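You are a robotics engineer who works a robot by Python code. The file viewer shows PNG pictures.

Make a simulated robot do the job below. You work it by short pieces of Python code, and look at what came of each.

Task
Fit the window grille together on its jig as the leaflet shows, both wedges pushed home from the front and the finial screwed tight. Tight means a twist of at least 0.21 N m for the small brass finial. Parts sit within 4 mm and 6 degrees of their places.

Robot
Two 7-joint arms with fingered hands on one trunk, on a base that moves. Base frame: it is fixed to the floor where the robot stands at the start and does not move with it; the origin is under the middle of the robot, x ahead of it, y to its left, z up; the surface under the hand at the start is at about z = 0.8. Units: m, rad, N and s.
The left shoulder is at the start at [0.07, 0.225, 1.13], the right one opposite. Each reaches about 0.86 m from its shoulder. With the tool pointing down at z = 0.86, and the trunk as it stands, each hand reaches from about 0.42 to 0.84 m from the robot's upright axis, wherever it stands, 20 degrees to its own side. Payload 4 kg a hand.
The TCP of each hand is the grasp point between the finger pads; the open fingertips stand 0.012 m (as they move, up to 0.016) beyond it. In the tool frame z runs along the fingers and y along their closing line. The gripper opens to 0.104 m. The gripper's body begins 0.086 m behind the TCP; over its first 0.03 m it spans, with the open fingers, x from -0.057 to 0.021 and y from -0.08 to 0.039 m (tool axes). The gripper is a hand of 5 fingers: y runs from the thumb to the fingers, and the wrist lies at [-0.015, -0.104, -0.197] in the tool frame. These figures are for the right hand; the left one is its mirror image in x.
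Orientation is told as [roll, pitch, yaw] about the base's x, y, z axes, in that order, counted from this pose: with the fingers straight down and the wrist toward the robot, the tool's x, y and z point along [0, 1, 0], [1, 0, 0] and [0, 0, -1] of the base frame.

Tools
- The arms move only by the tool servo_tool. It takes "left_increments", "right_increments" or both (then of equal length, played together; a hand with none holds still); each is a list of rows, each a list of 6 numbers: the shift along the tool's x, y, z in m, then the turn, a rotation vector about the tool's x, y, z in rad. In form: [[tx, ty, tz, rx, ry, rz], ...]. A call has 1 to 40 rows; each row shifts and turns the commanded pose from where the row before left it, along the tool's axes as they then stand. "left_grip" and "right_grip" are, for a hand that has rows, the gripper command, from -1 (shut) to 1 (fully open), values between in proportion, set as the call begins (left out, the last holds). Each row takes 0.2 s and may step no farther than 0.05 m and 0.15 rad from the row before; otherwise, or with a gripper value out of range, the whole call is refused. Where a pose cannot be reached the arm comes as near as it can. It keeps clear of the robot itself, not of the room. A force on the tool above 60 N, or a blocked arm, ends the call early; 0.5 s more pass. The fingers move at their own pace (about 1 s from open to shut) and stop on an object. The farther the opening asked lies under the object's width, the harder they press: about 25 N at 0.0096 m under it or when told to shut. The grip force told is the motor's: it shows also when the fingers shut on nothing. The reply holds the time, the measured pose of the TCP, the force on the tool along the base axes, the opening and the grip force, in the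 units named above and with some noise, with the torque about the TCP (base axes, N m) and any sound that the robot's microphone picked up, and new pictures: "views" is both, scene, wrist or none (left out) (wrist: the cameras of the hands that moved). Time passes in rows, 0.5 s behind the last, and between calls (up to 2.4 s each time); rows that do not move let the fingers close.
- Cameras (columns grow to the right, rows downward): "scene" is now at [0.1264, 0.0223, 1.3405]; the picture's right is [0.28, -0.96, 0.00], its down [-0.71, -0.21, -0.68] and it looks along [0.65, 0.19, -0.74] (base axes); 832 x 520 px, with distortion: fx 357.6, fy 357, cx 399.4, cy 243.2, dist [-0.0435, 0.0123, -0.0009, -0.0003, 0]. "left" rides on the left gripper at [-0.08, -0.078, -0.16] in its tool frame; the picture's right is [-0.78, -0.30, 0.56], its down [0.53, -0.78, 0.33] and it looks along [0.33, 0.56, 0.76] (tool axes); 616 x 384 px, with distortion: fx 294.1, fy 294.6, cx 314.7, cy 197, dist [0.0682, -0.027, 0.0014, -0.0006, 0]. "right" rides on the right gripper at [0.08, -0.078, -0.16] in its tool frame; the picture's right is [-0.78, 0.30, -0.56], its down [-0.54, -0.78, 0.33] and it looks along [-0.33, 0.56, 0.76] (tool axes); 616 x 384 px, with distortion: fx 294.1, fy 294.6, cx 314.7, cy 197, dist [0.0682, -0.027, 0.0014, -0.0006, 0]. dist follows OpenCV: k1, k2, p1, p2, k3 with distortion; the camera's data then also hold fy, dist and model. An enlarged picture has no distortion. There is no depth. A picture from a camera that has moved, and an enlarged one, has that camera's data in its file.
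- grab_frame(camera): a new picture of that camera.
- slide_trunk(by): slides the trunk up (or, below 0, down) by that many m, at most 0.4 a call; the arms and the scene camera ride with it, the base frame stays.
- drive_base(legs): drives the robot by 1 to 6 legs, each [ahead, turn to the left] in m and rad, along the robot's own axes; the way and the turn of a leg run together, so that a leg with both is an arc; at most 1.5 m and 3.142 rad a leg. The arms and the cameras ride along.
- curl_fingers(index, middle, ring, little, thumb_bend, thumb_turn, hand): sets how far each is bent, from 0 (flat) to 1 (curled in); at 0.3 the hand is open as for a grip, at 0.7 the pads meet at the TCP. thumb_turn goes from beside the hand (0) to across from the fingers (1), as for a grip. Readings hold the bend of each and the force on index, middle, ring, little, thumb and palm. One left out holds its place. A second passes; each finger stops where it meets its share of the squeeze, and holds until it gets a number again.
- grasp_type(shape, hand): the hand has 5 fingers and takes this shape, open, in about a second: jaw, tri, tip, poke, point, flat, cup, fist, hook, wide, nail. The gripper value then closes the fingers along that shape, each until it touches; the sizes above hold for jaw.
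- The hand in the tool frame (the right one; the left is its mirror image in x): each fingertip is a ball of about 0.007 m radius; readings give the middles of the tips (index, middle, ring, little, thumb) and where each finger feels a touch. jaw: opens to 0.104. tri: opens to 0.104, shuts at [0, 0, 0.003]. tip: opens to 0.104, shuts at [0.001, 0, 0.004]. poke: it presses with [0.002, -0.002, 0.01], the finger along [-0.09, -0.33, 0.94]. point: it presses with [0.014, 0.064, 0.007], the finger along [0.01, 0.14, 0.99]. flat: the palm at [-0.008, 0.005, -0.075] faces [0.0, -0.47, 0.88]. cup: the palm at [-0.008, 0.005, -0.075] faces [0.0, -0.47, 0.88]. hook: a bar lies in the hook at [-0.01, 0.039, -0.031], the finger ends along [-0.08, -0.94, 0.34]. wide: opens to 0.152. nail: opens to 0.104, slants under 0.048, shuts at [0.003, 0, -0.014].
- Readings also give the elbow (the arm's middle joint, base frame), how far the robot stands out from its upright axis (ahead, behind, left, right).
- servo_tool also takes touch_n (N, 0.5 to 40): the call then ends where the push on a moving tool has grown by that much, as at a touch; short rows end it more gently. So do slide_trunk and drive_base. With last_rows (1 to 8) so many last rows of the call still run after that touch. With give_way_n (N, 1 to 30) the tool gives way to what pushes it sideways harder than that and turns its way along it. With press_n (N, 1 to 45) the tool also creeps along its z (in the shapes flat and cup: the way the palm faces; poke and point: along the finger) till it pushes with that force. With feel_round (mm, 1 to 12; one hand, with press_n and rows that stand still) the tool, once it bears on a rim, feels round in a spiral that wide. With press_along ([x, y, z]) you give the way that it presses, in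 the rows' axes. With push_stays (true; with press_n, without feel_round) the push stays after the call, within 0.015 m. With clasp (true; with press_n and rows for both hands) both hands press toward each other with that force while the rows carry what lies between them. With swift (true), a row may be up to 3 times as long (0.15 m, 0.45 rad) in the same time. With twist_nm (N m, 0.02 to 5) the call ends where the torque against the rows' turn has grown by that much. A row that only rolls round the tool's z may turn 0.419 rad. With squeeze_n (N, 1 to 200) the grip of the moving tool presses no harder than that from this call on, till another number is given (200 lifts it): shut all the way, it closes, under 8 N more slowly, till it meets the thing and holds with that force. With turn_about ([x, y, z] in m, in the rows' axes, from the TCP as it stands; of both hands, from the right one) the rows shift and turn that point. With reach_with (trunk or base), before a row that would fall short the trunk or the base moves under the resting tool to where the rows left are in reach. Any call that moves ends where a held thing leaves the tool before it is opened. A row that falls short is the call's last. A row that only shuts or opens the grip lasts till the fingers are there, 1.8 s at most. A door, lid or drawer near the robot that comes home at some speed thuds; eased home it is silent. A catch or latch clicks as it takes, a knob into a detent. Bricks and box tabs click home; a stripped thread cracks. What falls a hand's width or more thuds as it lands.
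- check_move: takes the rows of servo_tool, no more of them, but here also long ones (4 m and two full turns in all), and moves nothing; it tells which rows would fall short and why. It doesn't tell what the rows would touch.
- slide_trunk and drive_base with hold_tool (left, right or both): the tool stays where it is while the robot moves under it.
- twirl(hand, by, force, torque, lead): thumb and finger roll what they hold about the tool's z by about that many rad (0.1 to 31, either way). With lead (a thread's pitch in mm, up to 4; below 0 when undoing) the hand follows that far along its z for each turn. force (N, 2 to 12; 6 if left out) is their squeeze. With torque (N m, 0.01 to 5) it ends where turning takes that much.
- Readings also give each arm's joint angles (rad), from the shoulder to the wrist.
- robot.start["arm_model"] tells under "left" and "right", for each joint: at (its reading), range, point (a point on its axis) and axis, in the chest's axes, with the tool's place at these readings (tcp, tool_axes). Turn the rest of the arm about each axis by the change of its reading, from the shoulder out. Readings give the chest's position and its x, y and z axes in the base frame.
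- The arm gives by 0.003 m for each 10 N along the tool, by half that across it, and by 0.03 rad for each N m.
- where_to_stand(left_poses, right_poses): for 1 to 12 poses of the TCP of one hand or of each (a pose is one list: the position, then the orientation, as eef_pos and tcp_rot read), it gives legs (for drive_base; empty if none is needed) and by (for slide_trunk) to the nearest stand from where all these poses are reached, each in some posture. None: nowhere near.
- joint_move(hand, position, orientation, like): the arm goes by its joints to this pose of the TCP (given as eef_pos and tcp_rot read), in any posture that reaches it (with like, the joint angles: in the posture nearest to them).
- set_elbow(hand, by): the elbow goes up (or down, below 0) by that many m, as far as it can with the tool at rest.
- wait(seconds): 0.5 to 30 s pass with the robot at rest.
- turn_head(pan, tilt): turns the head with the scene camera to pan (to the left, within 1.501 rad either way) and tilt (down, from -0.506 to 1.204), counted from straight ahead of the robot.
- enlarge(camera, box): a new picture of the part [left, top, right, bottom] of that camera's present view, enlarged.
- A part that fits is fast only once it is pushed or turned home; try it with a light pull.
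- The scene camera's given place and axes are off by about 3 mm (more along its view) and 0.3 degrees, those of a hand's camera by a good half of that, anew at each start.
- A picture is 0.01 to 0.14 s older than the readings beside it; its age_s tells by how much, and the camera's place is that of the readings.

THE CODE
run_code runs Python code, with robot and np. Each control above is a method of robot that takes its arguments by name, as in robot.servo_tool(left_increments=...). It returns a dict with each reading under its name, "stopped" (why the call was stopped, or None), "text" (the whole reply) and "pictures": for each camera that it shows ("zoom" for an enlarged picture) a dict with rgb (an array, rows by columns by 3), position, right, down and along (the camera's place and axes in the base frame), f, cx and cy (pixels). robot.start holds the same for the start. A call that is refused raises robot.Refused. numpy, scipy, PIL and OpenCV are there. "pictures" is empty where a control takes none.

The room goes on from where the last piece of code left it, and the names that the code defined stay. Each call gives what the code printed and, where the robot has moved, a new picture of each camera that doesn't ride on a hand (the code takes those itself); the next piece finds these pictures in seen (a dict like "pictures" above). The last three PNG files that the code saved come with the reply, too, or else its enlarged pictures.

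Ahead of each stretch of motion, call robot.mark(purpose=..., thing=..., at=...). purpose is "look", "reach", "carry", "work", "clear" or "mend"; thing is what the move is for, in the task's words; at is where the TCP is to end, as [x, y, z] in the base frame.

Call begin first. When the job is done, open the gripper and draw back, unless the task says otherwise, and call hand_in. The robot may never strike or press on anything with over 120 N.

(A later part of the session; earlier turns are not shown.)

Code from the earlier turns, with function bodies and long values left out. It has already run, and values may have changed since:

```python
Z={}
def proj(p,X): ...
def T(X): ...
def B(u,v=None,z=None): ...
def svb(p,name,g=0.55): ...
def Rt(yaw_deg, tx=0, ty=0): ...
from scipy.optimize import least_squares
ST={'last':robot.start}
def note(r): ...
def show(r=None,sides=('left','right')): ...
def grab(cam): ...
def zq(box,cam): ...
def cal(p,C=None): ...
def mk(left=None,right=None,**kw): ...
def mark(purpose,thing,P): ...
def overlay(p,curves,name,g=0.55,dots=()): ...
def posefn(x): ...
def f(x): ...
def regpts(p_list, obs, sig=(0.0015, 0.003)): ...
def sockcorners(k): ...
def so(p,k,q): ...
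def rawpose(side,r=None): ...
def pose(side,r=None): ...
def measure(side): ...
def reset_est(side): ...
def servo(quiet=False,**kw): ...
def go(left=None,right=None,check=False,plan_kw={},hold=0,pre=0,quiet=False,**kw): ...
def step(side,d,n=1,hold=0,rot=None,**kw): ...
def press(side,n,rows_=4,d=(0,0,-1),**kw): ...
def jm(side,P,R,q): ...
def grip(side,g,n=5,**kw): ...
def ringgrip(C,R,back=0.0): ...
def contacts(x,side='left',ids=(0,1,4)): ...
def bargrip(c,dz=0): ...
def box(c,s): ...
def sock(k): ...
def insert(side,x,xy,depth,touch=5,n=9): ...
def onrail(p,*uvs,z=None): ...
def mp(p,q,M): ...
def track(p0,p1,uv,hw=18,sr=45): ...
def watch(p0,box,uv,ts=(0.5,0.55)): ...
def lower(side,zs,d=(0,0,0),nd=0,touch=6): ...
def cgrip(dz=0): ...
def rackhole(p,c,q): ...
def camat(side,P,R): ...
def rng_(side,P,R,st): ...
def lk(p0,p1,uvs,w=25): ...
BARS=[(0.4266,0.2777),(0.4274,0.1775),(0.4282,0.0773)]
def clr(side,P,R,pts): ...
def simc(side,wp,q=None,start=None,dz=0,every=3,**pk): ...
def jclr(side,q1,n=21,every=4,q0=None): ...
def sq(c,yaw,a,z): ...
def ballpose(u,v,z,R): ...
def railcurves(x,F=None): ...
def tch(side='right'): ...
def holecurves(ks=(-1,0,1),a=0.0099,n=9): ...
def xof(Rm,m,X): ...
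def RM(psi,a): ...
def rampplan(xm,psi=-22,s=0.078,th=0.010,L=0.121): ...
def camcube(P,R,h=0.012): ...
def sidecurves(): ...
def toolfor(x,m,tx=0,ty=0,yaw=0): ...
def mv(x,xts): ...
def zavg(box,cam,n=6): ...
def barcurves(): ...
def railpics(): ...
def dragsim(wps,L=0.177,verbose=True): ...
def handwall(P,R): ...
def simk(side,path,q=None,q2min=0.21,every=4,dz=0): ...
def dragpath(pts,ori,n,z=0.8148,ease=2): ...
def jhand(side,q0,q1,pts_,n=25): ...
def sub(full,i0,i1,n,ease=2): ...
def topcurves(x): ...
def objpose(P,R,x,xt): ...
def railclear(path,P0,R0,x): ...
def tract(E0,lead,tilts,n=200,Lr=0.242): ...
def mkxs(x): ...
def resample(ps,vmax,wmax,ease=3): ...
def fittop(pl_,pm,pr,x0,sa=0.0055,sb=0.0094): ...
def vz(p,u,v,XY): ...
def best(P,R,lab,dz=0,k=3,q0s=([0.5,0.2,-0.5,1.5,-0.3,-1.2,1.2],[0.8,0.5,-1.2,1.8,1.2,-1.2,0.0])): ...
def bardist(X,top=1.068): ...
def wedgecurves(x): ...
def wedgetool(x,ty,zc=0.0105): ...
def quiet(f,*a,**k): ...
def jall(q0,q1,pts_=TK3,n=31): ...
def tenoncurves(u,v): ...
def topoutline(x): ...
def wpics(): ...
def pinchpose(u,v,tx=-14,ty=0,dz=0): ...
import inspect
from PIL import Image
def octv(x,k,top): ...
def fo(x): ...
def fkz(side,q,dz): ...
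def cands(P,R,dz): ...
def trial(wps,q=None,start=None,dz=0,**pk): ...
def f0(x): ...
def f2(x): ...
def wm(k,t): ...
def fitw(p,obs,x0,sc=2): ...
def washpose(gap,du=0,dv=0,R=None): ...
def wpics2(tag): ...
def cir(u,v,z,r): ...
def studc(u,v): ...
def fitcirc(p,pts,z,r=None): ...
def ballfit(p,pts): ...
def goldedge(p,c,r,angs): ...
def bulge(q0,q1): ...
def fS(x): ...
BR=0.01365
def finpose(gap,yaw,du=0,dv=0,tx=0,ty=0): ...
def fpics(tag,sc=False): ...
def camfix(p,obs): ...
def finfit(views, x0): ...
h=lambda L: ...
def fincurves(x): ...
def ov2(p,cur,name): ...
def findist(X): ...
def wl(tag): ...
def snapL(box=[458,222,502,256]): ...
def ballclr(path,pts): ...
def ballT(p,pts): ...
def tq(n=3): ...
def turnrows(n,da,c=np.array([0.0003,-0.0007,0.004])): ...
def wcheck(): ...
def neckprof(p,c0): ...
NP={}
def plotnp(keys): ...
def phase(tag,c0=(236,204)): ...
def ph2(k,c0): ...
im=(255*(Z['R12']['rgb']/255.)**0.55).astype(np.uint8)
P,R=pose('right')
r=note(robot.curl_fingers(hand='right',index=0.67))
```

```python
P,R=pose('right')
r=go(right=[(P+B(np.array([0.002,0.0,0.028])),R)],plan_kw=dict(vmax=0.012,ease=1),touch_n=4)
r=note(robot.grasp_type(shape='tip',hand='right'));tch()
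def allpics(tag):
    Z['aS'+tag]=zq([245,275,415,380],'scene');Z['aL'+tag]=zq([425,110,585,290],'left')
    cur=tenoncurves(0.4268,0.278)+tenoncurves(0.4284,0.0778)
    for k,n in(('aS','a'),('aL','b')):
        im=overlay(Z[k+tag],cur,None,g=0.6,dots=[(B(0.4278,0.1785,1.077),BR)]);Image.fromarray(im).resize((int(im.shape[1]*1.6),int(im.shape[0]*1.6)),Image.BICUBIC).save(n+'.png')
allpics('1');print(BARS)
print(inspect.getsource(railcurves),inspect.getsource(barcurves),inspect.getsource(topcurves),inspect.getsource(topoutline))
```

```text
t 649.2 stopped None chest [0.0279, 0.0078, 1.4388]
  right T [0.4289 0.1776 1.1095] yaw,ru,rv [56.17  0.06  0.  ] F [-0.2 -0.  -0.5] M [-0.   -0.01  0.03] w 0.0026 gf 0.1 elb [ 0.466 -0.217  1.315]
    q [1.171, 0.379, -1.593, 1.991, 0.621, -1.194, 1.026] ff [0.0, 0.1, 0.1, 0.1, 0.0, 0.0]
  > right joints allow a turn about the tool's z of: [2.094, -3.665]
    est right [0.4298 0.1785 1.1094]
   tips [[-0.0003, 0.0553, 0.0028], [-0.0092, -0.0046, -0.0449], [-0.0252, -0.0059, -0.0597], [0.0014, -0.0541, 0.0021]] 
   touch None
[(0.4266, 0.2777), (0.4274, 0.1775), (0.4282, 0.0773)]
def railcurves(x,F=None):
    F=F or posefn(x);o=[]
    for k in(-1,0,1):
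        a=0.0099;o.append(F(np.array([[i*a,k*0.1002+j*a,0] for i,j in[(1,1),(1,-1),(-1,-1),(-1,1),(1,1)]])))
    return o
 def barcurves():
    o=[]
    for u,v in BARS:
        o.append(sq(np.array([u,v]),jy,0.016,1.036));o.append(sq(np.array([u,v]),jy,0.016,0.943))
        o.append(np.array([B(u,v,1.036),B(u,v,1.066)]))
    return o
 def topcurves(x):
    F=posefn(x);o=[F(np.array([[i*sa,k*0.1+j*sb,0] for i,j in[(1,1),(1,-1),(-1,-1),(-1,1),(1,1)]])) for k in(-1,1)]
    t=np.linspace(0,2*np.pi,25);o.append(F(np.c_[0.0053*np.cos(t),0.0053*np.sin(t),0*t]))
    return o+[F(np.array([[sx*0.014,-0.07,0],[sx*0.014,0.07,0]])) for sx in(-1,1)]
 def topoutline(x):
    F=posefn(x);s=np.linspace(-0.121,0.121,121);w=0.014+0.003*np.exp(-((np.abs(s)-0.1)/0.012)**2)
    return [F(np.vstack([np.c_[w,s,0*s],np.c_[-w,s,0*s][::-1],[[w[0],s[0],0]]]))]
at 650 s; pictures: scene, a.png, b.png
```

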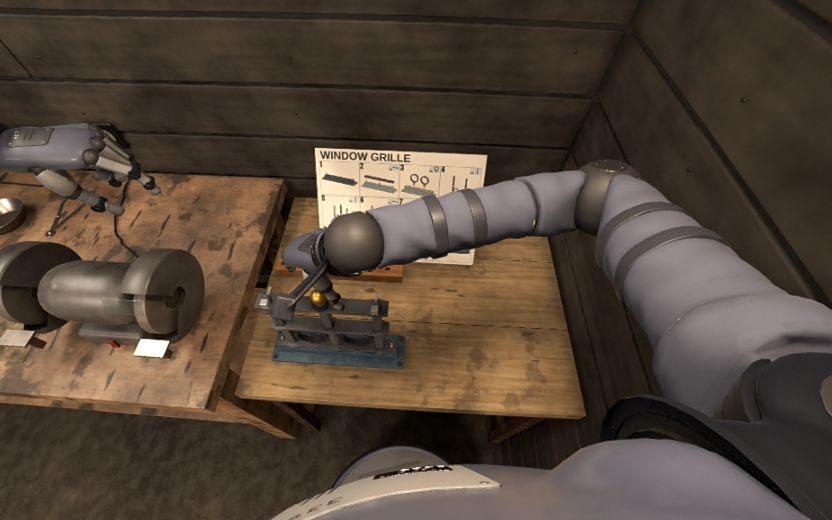

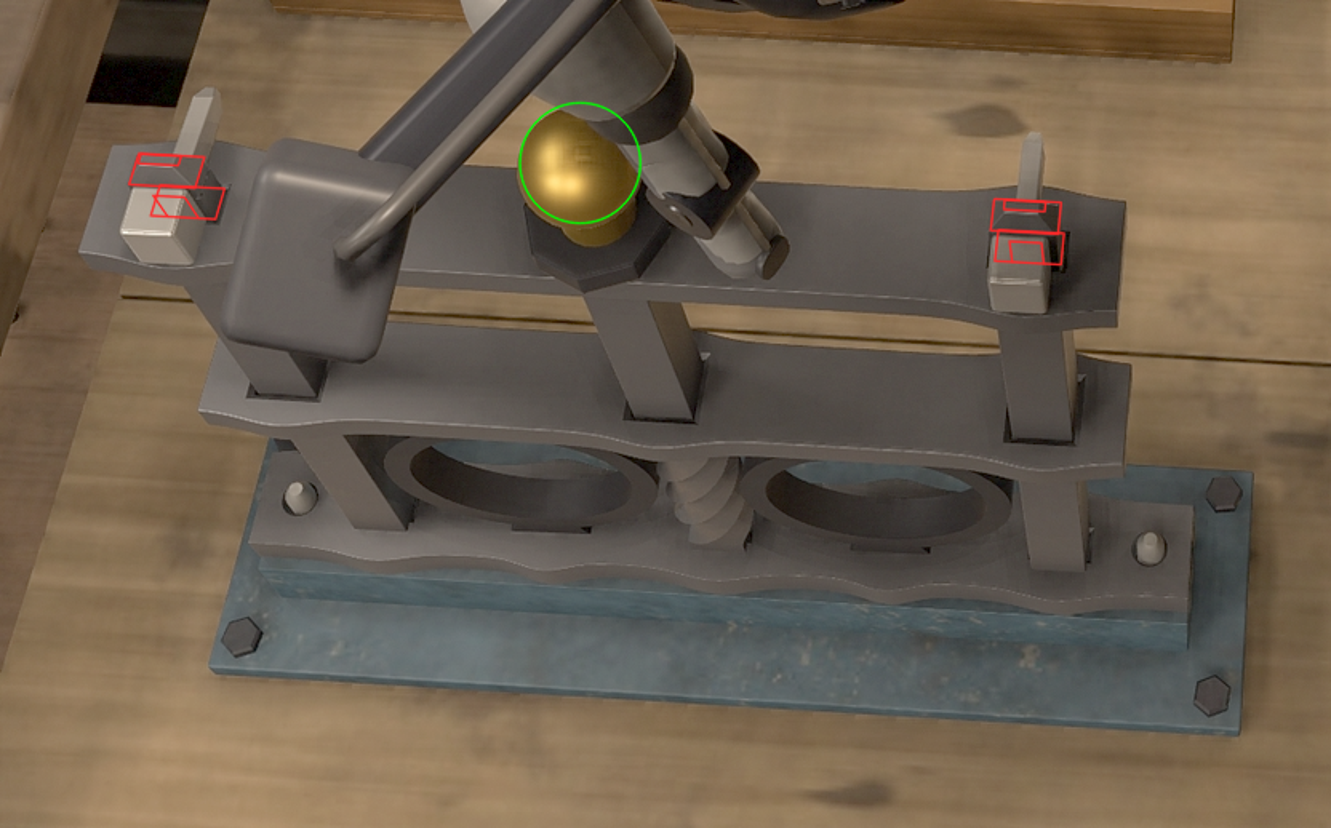

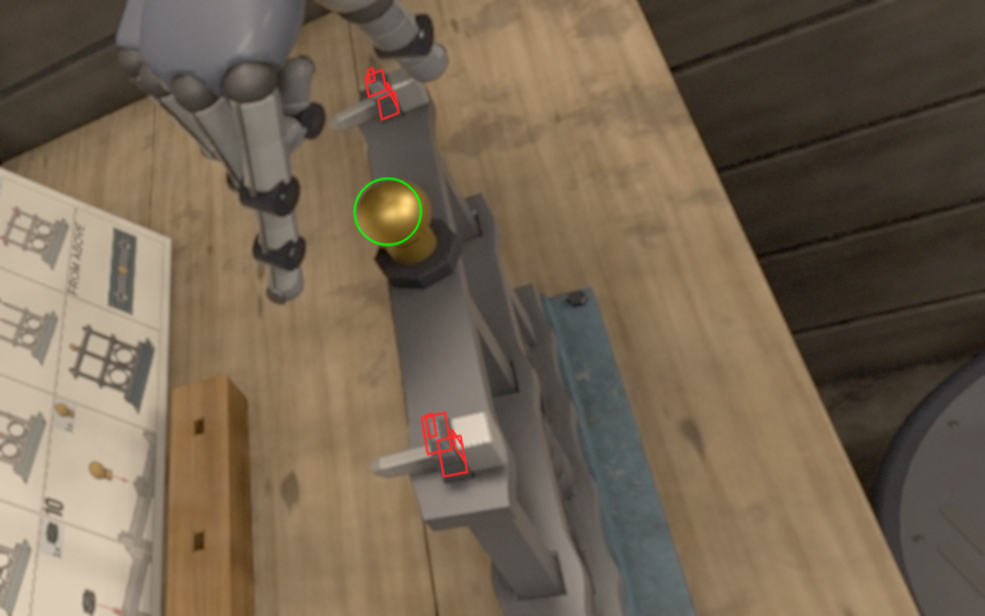

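```python
pr=grab('right');u=proj(cal(pr),B(0.4275,0.1785,1.062));print(u)
Z['fR13']=zq([int(u[0]-32),int(u[1]-26),int(u[0]+40),int(u[1]+26)],'right')
im=(255*(Z['fR13']['rgb']/255.)**0.55).astype(np.uint8);Image.fromarray(im).resize((1232,770),Image.BICUBIC).save('a.png')
c0=proj(cal(Z['fR13']),B(0.4272,0.1785,1.0538));print(c0)
print(ph2('fR13',c0));NP['fR13']=neckprof(Z['fR13'],c0);NP['fR11']=neckprof(Z['fR11'],(190,235))
Image.fromarray(im).resize((1232,770),Image.BICUBIC).save('b.png')
plotnp(['fR5','fR8','fR10','fR11','fR13'])
```

```text
[272.6407 264.7181]
[248.7082 214.1985]
(np.float64(16.5), np.float64(0.044))
fR5 N 19 0.021 {16: np.float64(4.8), 18: np.float64(2.3), 20: np.float64(4.8), 24: np.float64(1.6)}
fR8 N 19 0.021 {16: np.float64(11.0), 18: np.float64(5.0), 20: np.float64(6.7), 24: np.float64(2.1)}
fR10 N 19 0.022 {16: np.float64(16.8), 18: np.float64(4.6), 20: np.float64(5.5), 24: np.float64(13.3)}
fR11 N 19 0.022 {16: np.float64(17.2), 18: np.float64(6.9), 20: np.float64(7.0), 24: np.float64(14.8)}
fR13 N 19 0.022 {16: np.float64(14.5), 18: np.float64(7.0), 20: np.float64(7.2), 24: np.float64(0.3)}
at 650 s; pictures: b.png, a.png
```

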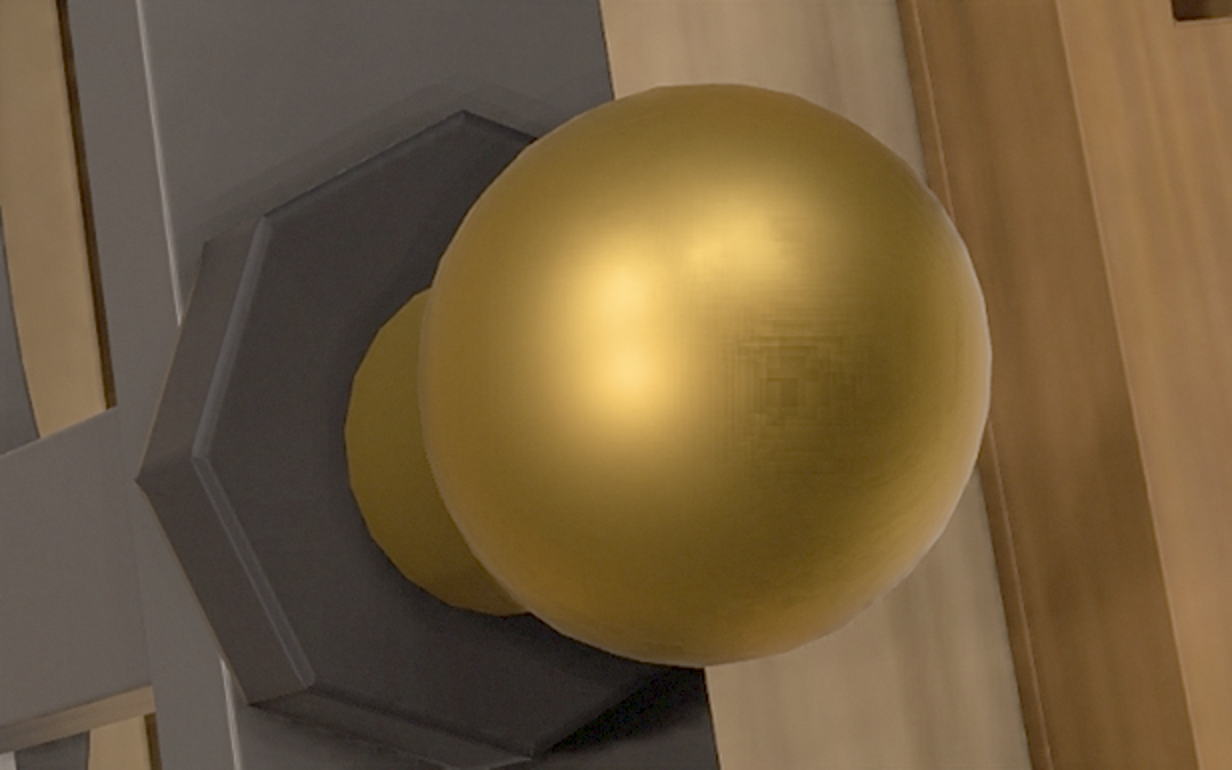

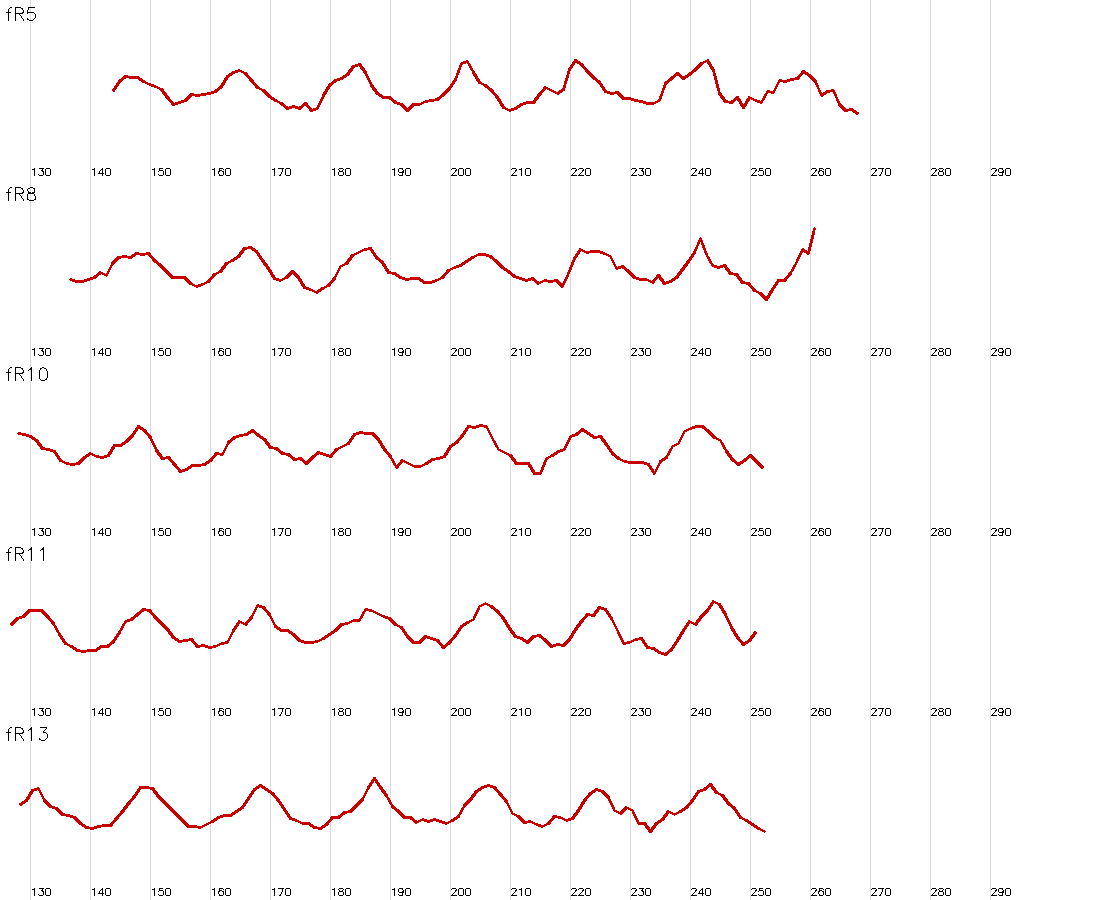

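```python
Z['eS1']=zq([245,282,305,322],'scene');Z['eS2']=zq([350,284,410,324],'scene');Z['eS3']=zq([262,325,412,375],'scene')
for k,n in(('eS1','a'),('eS2','b'),('eS3','c')): svb(Z[k],n+'.png',0.6)
oW=[(2,1,464,110),(3,1,264,216),(4,1,195,458),(5,1,314,683),(6,1,533,756),(3,0,205,243),(4,0,136,480),(5,0,249,704)]
pc=cal(Z['fR13'])
def fW(x):
    F_=posefn([x[0],x[1],1.0499,0,0,x[2]]);return np.concatenate([proj(pc,F_(wm(k,t)))-[a/2-0.5,b/2-0.5] for k,t,a,b in oW])
sW=least_squares(fW,[0.428,0.179,0],x_scale=[1e-3,1e-3,1]);print('washer',sW.x.round(4),np.abs(sW.fun).max())
_=ballT(Z['fR13'],h([(720,83),(620,98),(535,142),(465,215),(432,290),(820,105),(900,155),(965,245),(991,350),(975,470),(915,570),(820,640),(705,667),(600,650)]))
print(fitcirc(Z['fR13'],h([(385,322),(356,370),(345,430),(357,497),(393,560),(445,602),(505,616)]),1.0538,0.0086))
```

```text
washer [ 0.4271  0.1787 -1.8875] 1.9110757815948318
ball [0.4245 0.1773 1.0817] [0.4271 0.1778 1.077 ] tool [ 0.0035 -0.0037  0.0274] [ 0.0016 -0.0019  0.0322]
(array([0.4268, 0.1779, 0.005 ]), np.float64(0.0003))
at 650 s; pictures: a.png, b.png, c.png
```

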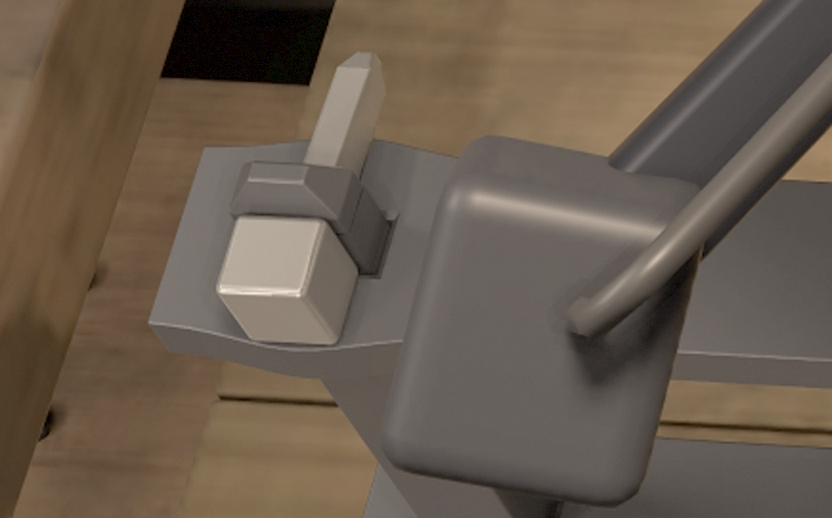

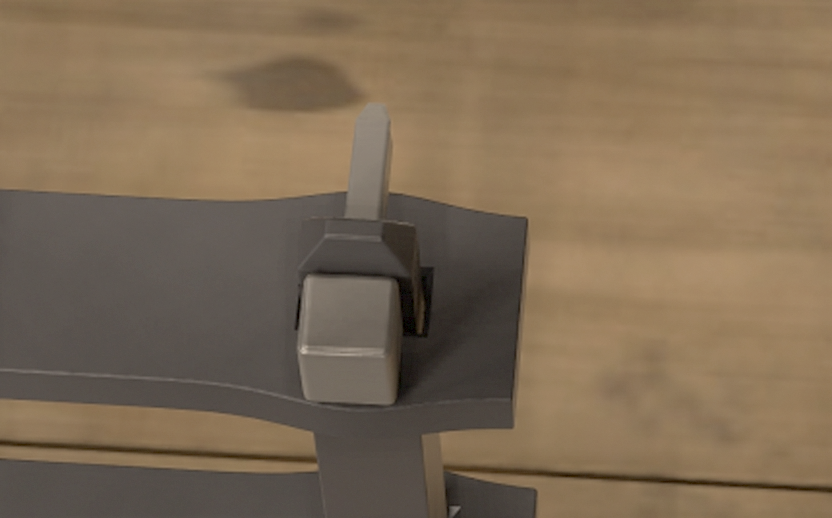

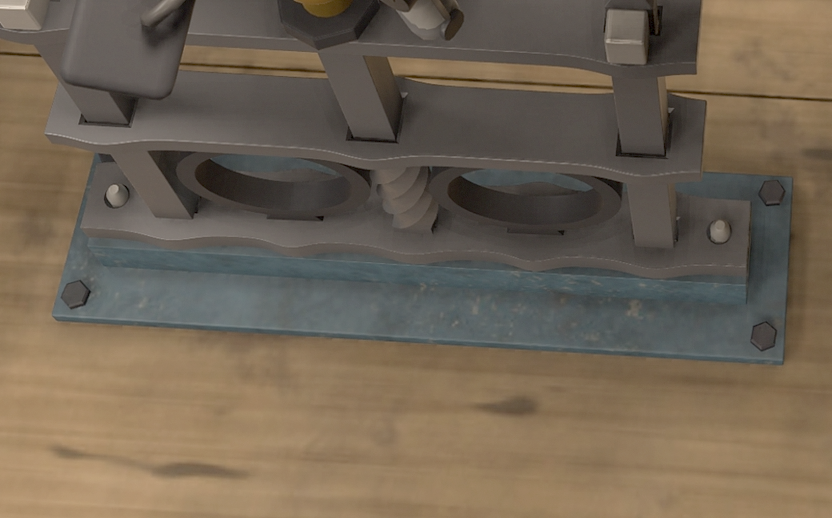

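```python
P,R=pose('right')
for E,Re in ((B(0.47,0.12,1.23),Rt(56,0,15)),(B(0.50,0.14,1.22),Rt(56,10,10)),(B(0.44,0.14,1.23),Rt(60,15,15)),(B(0.40,0.14,1.22),Rt(60,20,15))):
    _=trial([(P+[0,0,0.03],R),(E,Re)],vmax=0.03,blend=0.015)
    print(robot.check_move(**mk(None,[(P+[0,0,0.03],R),(E,Re)],vmax=0.03,blend=0.015))['text'].split('\n')[0])
```

```text
min cam,wrist,fore,wall,margin,handwall [ 0.215  0.11   0.203 -0.016  0.441  0.411] n 7 q [ 1.32  0.69 -1.35  2.06  1.2  -1.06  0.78]
every row is in reach
 min cam,wrist,fore,wall,margin,handwall [0.215 0.11  0.203 0.042 0.501 0.454] n 7 q [ 1.39  0.51 -1.38  1.82  1.29 -1.23  0.68]
every row is in reach
 min cam,wrist,fore,wall,margin,handwall [0.214 0.109 0.203 0.05  0.499 0.46 ] n 7 q [ 1.38  0.48 -1.35  1.9   1.39 -1.3   0.74]
every row is in reach
 min cam,wrist,fore,wall,margin,handwall [0.215 0.109 0.203 0.069 0.491 0.47 ] n 7 q [ 1.36  0.42 -1.36  1.95  1.39 -1.38  0.85]
every row is in reach
at 650 s; pictures: scene
```

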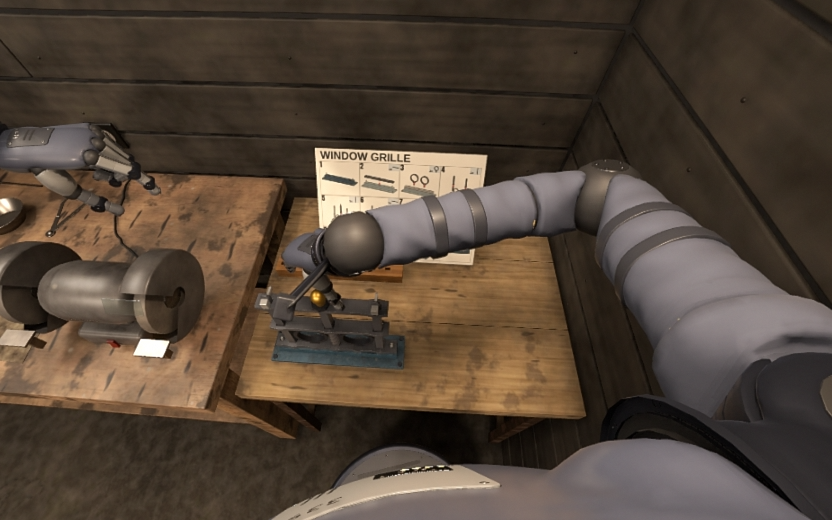

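```python
E,Re=B(0.40,0.14,1.23),Rt(60,20,15)
mark('clear','window grille',E)
r=go(right=[(P+[0,0,0.035],R),(E,Re)],plan_kw=dict(vmax=0.03,blend=0.015),right_grip=1,hold=2)
Z['endS']=zq([245,270,415,376],'scene');svb(Z['endS'],'a.png',0.6)
Z['endL']=zq([415,110,575,290],'left');im=(255*(Z['endL']['rgb']/255.)**0.55).astype(np.uint8);Image.fromarray(im).resize((1232,770),Image.BICUBIC).save('b.png')
pr=grab('right');Image.fromarray((255*(pr['rgb']/255.)**0.6).astype(np.uint8)).resize((1232,768),Image.LANCZOS).save('c.png')
```

```text
t 652.1 stopped None chest [0.0283, 0.0082, 1.4394]
  right T [0.4005 0.1412 1.2299] yaw,ru,rv [54.92 14.06 20.34] F [-0.2  0.6  0.4] M [0.   0.04 0.  ] w 0.1038 gf 0.0 elb [ 0.486 -0.228  1.38 ]
    q [1.363, 0.417, -1.337, 1.953, 1.395, -1.405, 0.86] ff [0.1, 0.0, 0.1, 0.0, 0.0, 0.0]
  > right joints allow a turn about the tool's z of: [2.793, -3.142]
    est right [0.4    0.141  1.2301]
at 652 s; pictures: scene, a.png, b.png, c.png
```

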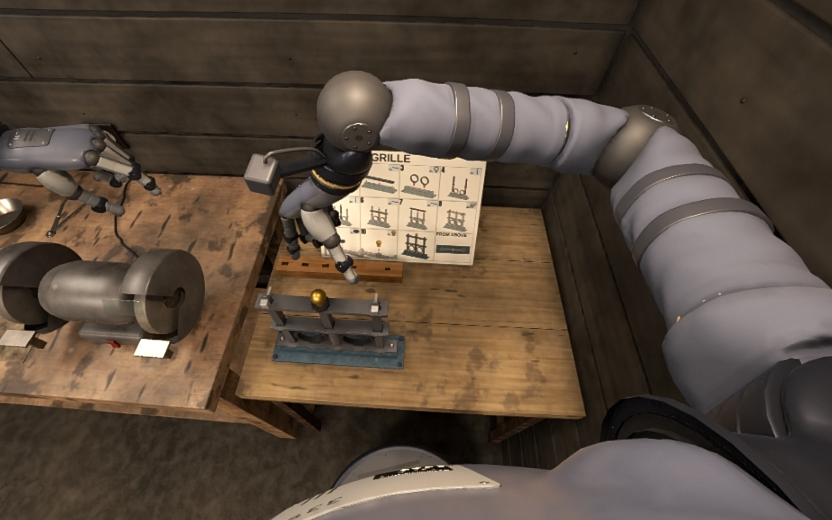

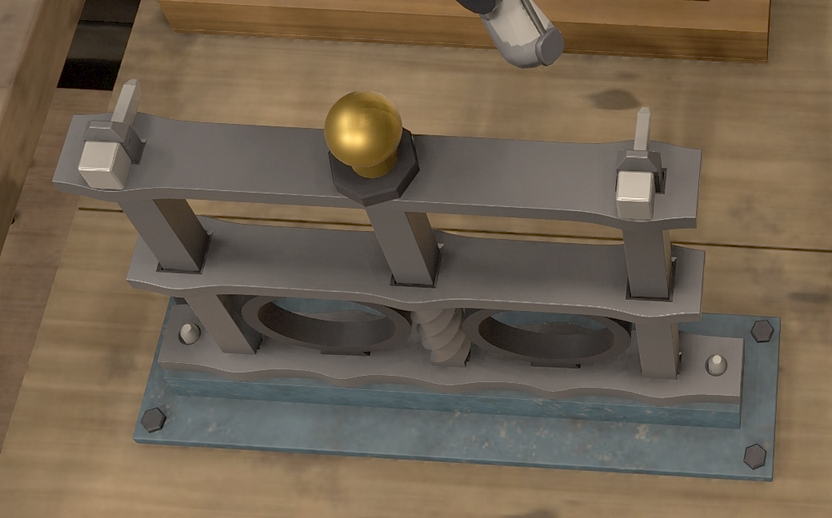

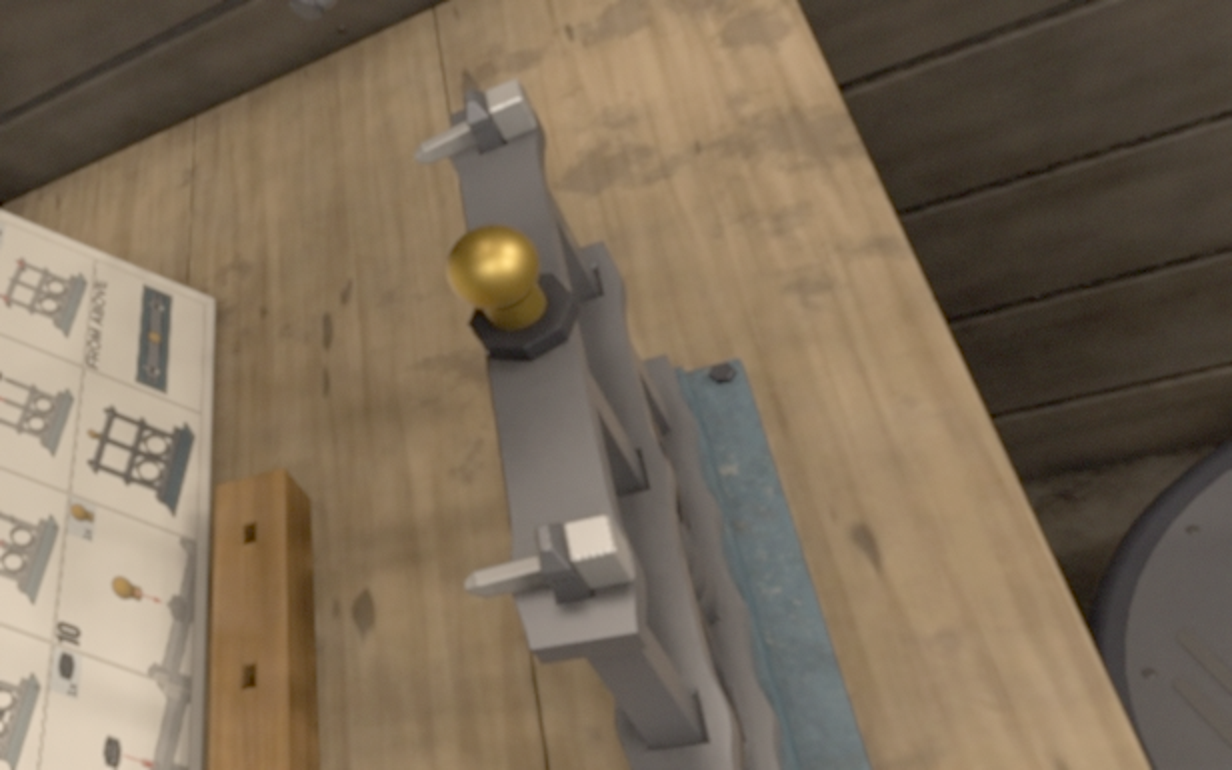

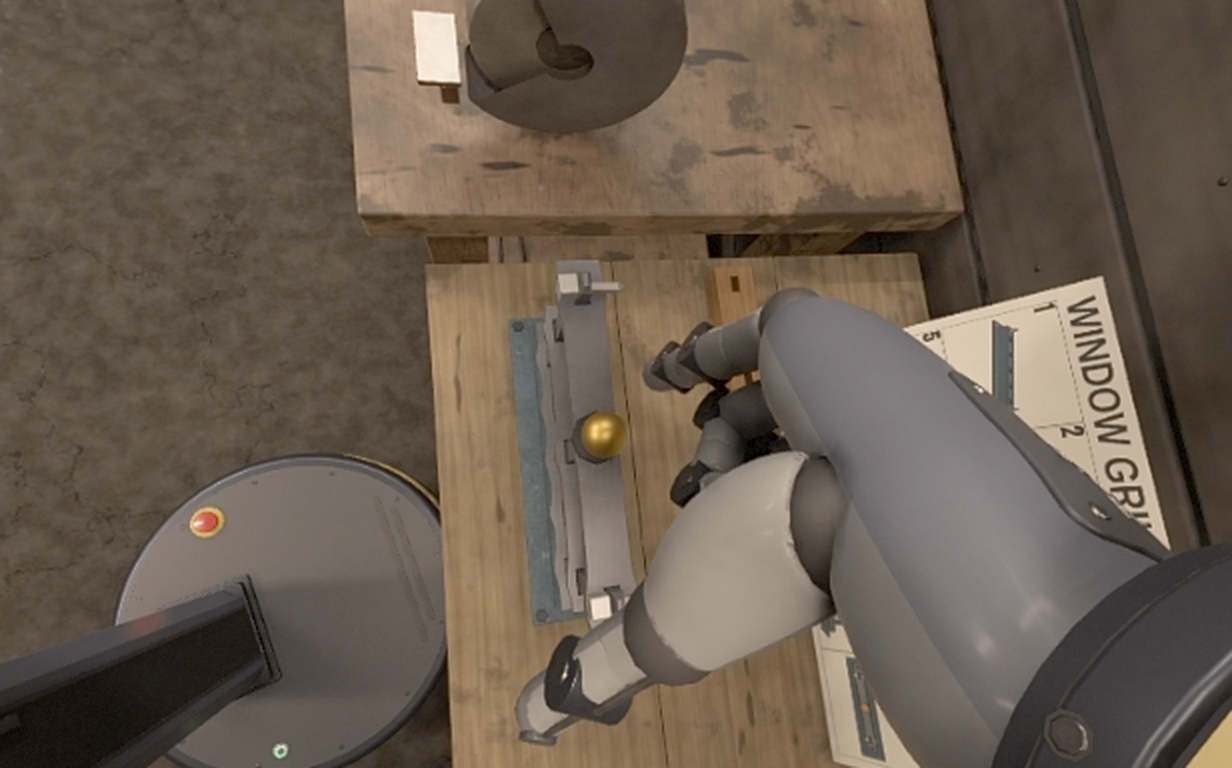

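```python
A=zq([458,222,502,256],'left');A2=zq([452,122,500,160],'left')
r=note(robot.wait(seconds=8));show(r)
Bq=zq([458,222,502,256],'left');B2=zq([452,122,500,160],'left')
g=lambda p:(255*(p['rgb']/255.)**0.55).astype(np.uint8)
Image.fromarray(np.vstack([np.hstack([g(A),g(A2)]),np.hstack([g(Bq),g(B2)])])).save('a.png')
cur=topoutline([0.4274,0.1778,1.046,0,0,0.43])+railcurves([0.4274,0.1778,0.953,0,0,0.43])+tenoncurves(0.4266,0.2779)+tenoncurves(0.4282,0.0777)
p=zq([245,270,415,376],'scene');im=overlay(p,cur,None,g=0.6,dots=[(B(0.4274,0.1778,1.077),BR)]);Image.fromarray(im).resize((1498,932),Image.BICUBIC).save('b.png')
pr=grab('right');u=proj(cal(pr),B(0.4274,0.1778,1.0));p=zq([int(u[0]-110),int(u[1]-100),int(u[0]+110),int(u[1]+100)],'right');im=overlay(p,cur,None,g=0.6);Image.fromarray(im).resize((1540,962),Image.BICUBIC).save('c.png')
```

```text
t 660.1 stopped None chest [0.0282, 0.0082, 1.4394]
  left T [0.4606 0.4118 1.2755] yaw,ru,rv [-70.09  -0.11 -20.11] F [-0.1  0.4  0.6] M [ 0.02 -0.01  0.02] w 0.0498 gf 0.1 elb [0.113 0.55  1.37 ]
    q [1.098, 1.054, -0.915, 1.424, 2.239, -1.407, -1.218] ff [0.1, 0.1, 0.0, 0.1, 0.0, 0.1]
  right T [0.4005 0.1415 1.2295] yaw,ru,rv [54.92 14.06 20.34] F [ 0.4 -0.4 -0.3] M [-0.   -0.05 -0.01] w 0.1038 gf 0.1 elb [ 0.486 -0.228  1.38 ]
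    q [1.361, 0.415, -1.339, 1.953, 1.393, -1.403, 0.86] ff [0.0, 0.0, 0.0, 0.0, 0.0, 0.0]
at 660 s; pictures: scene, a.png, b.png, c.png
```

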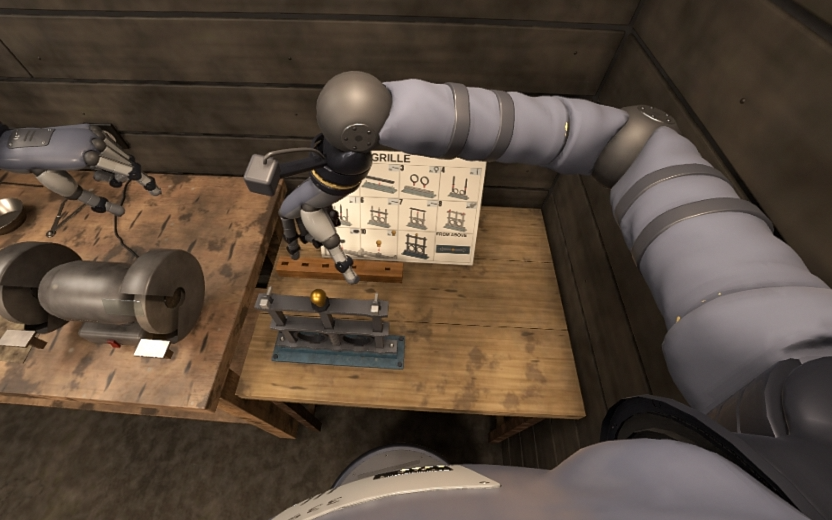

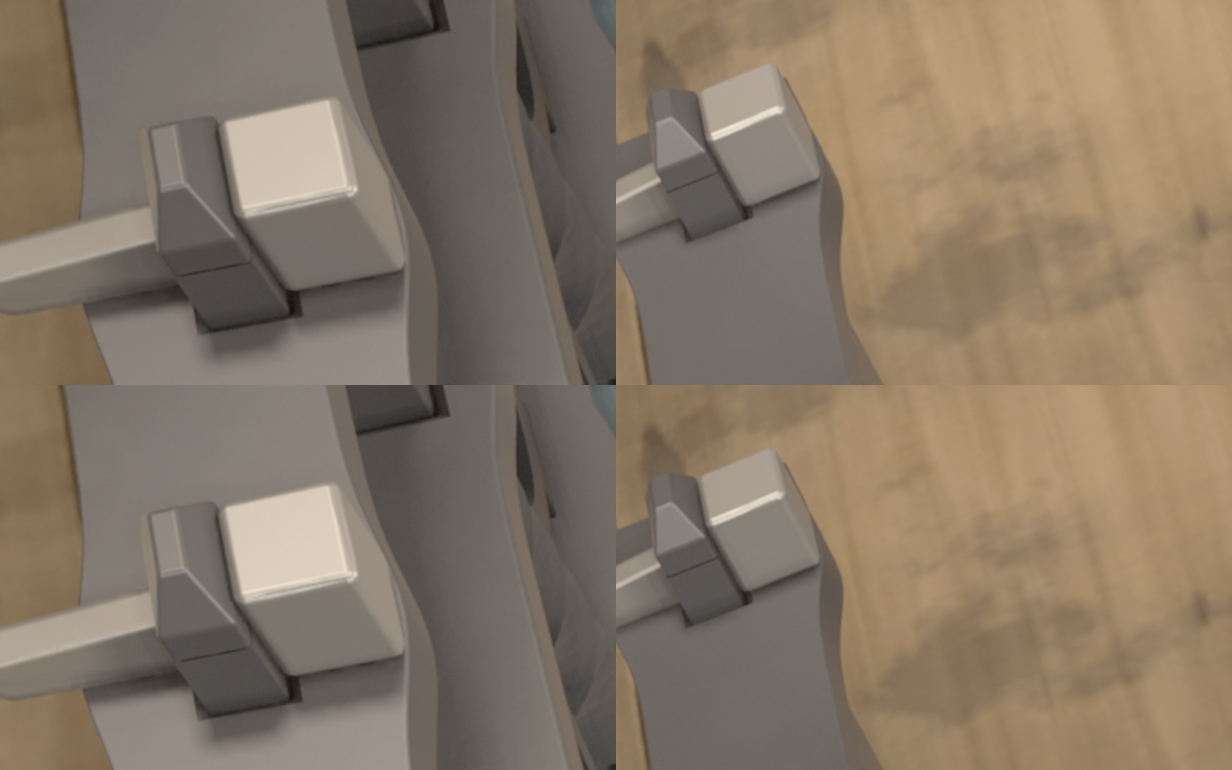

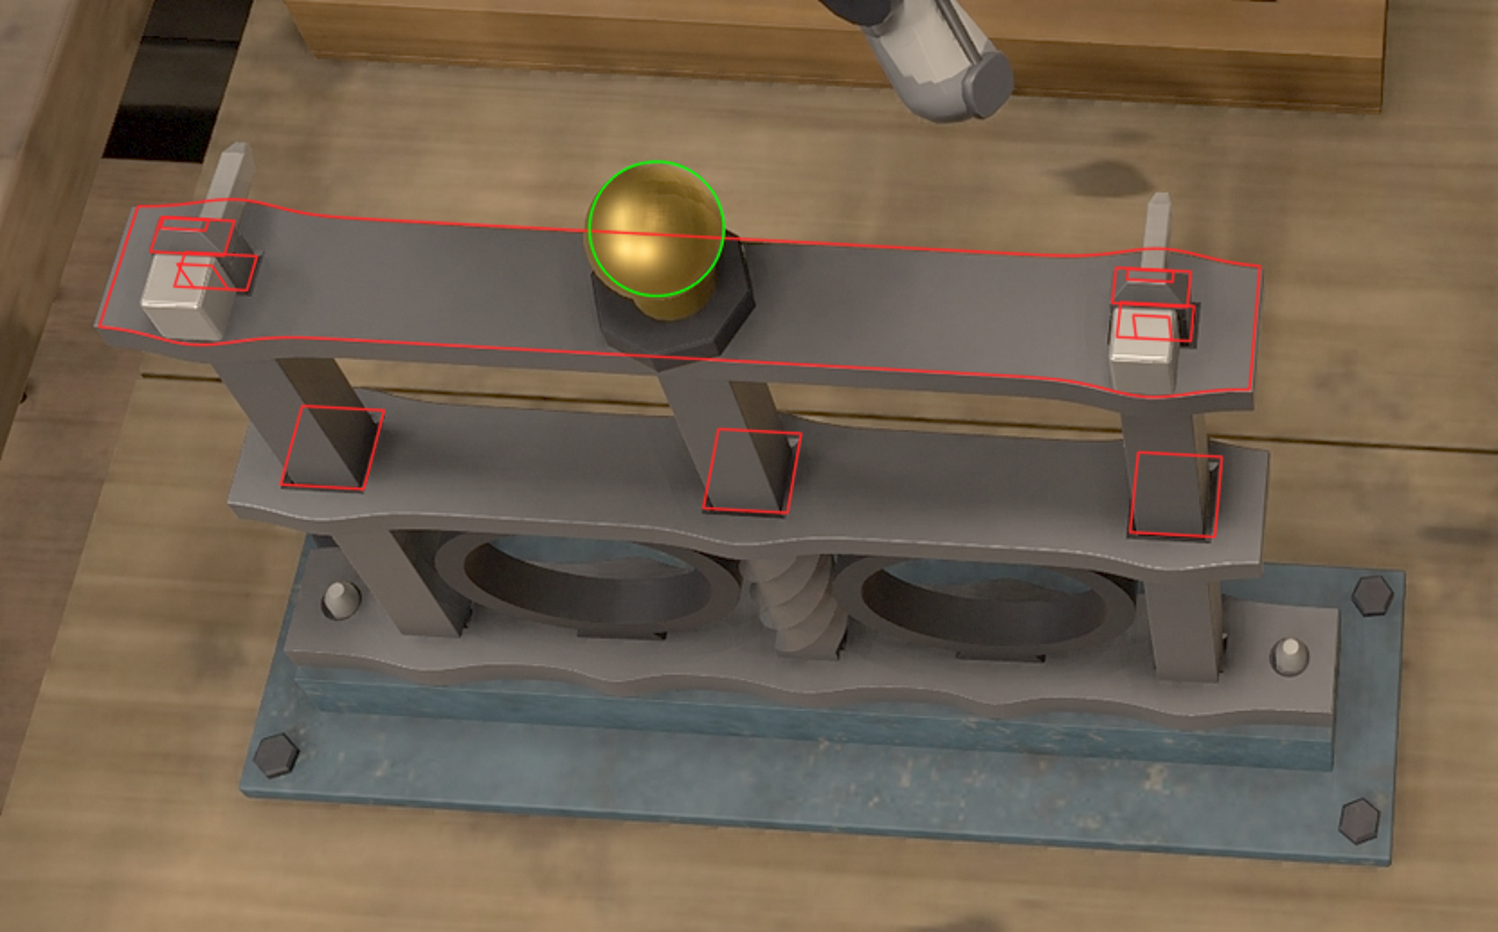

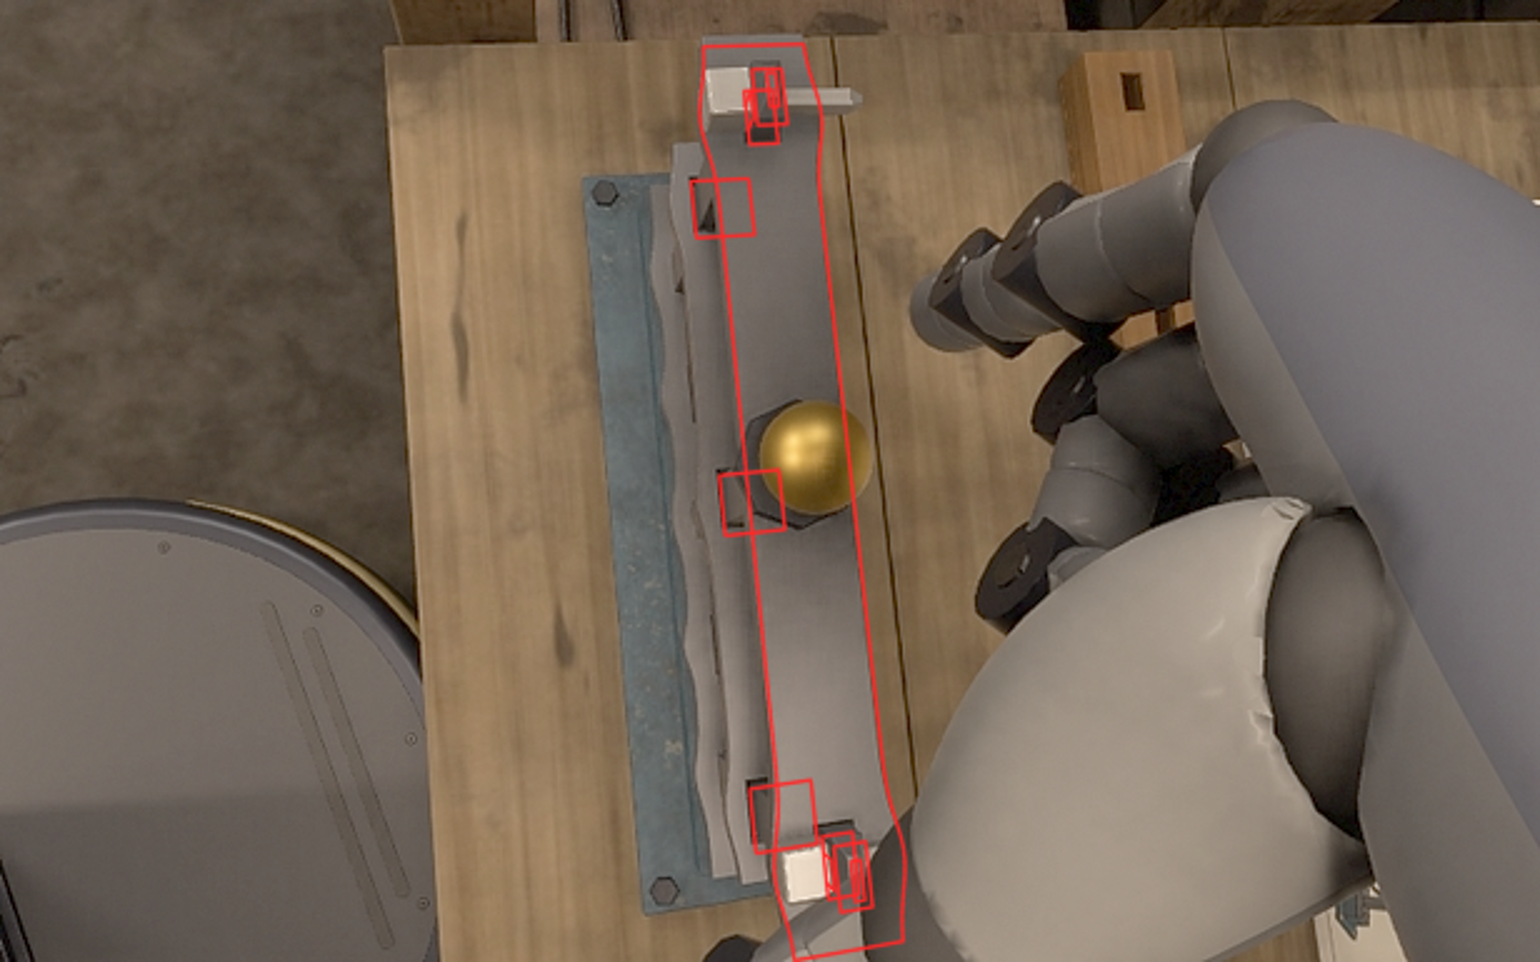

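Request:
hand_in()

```text
Handed in.
```

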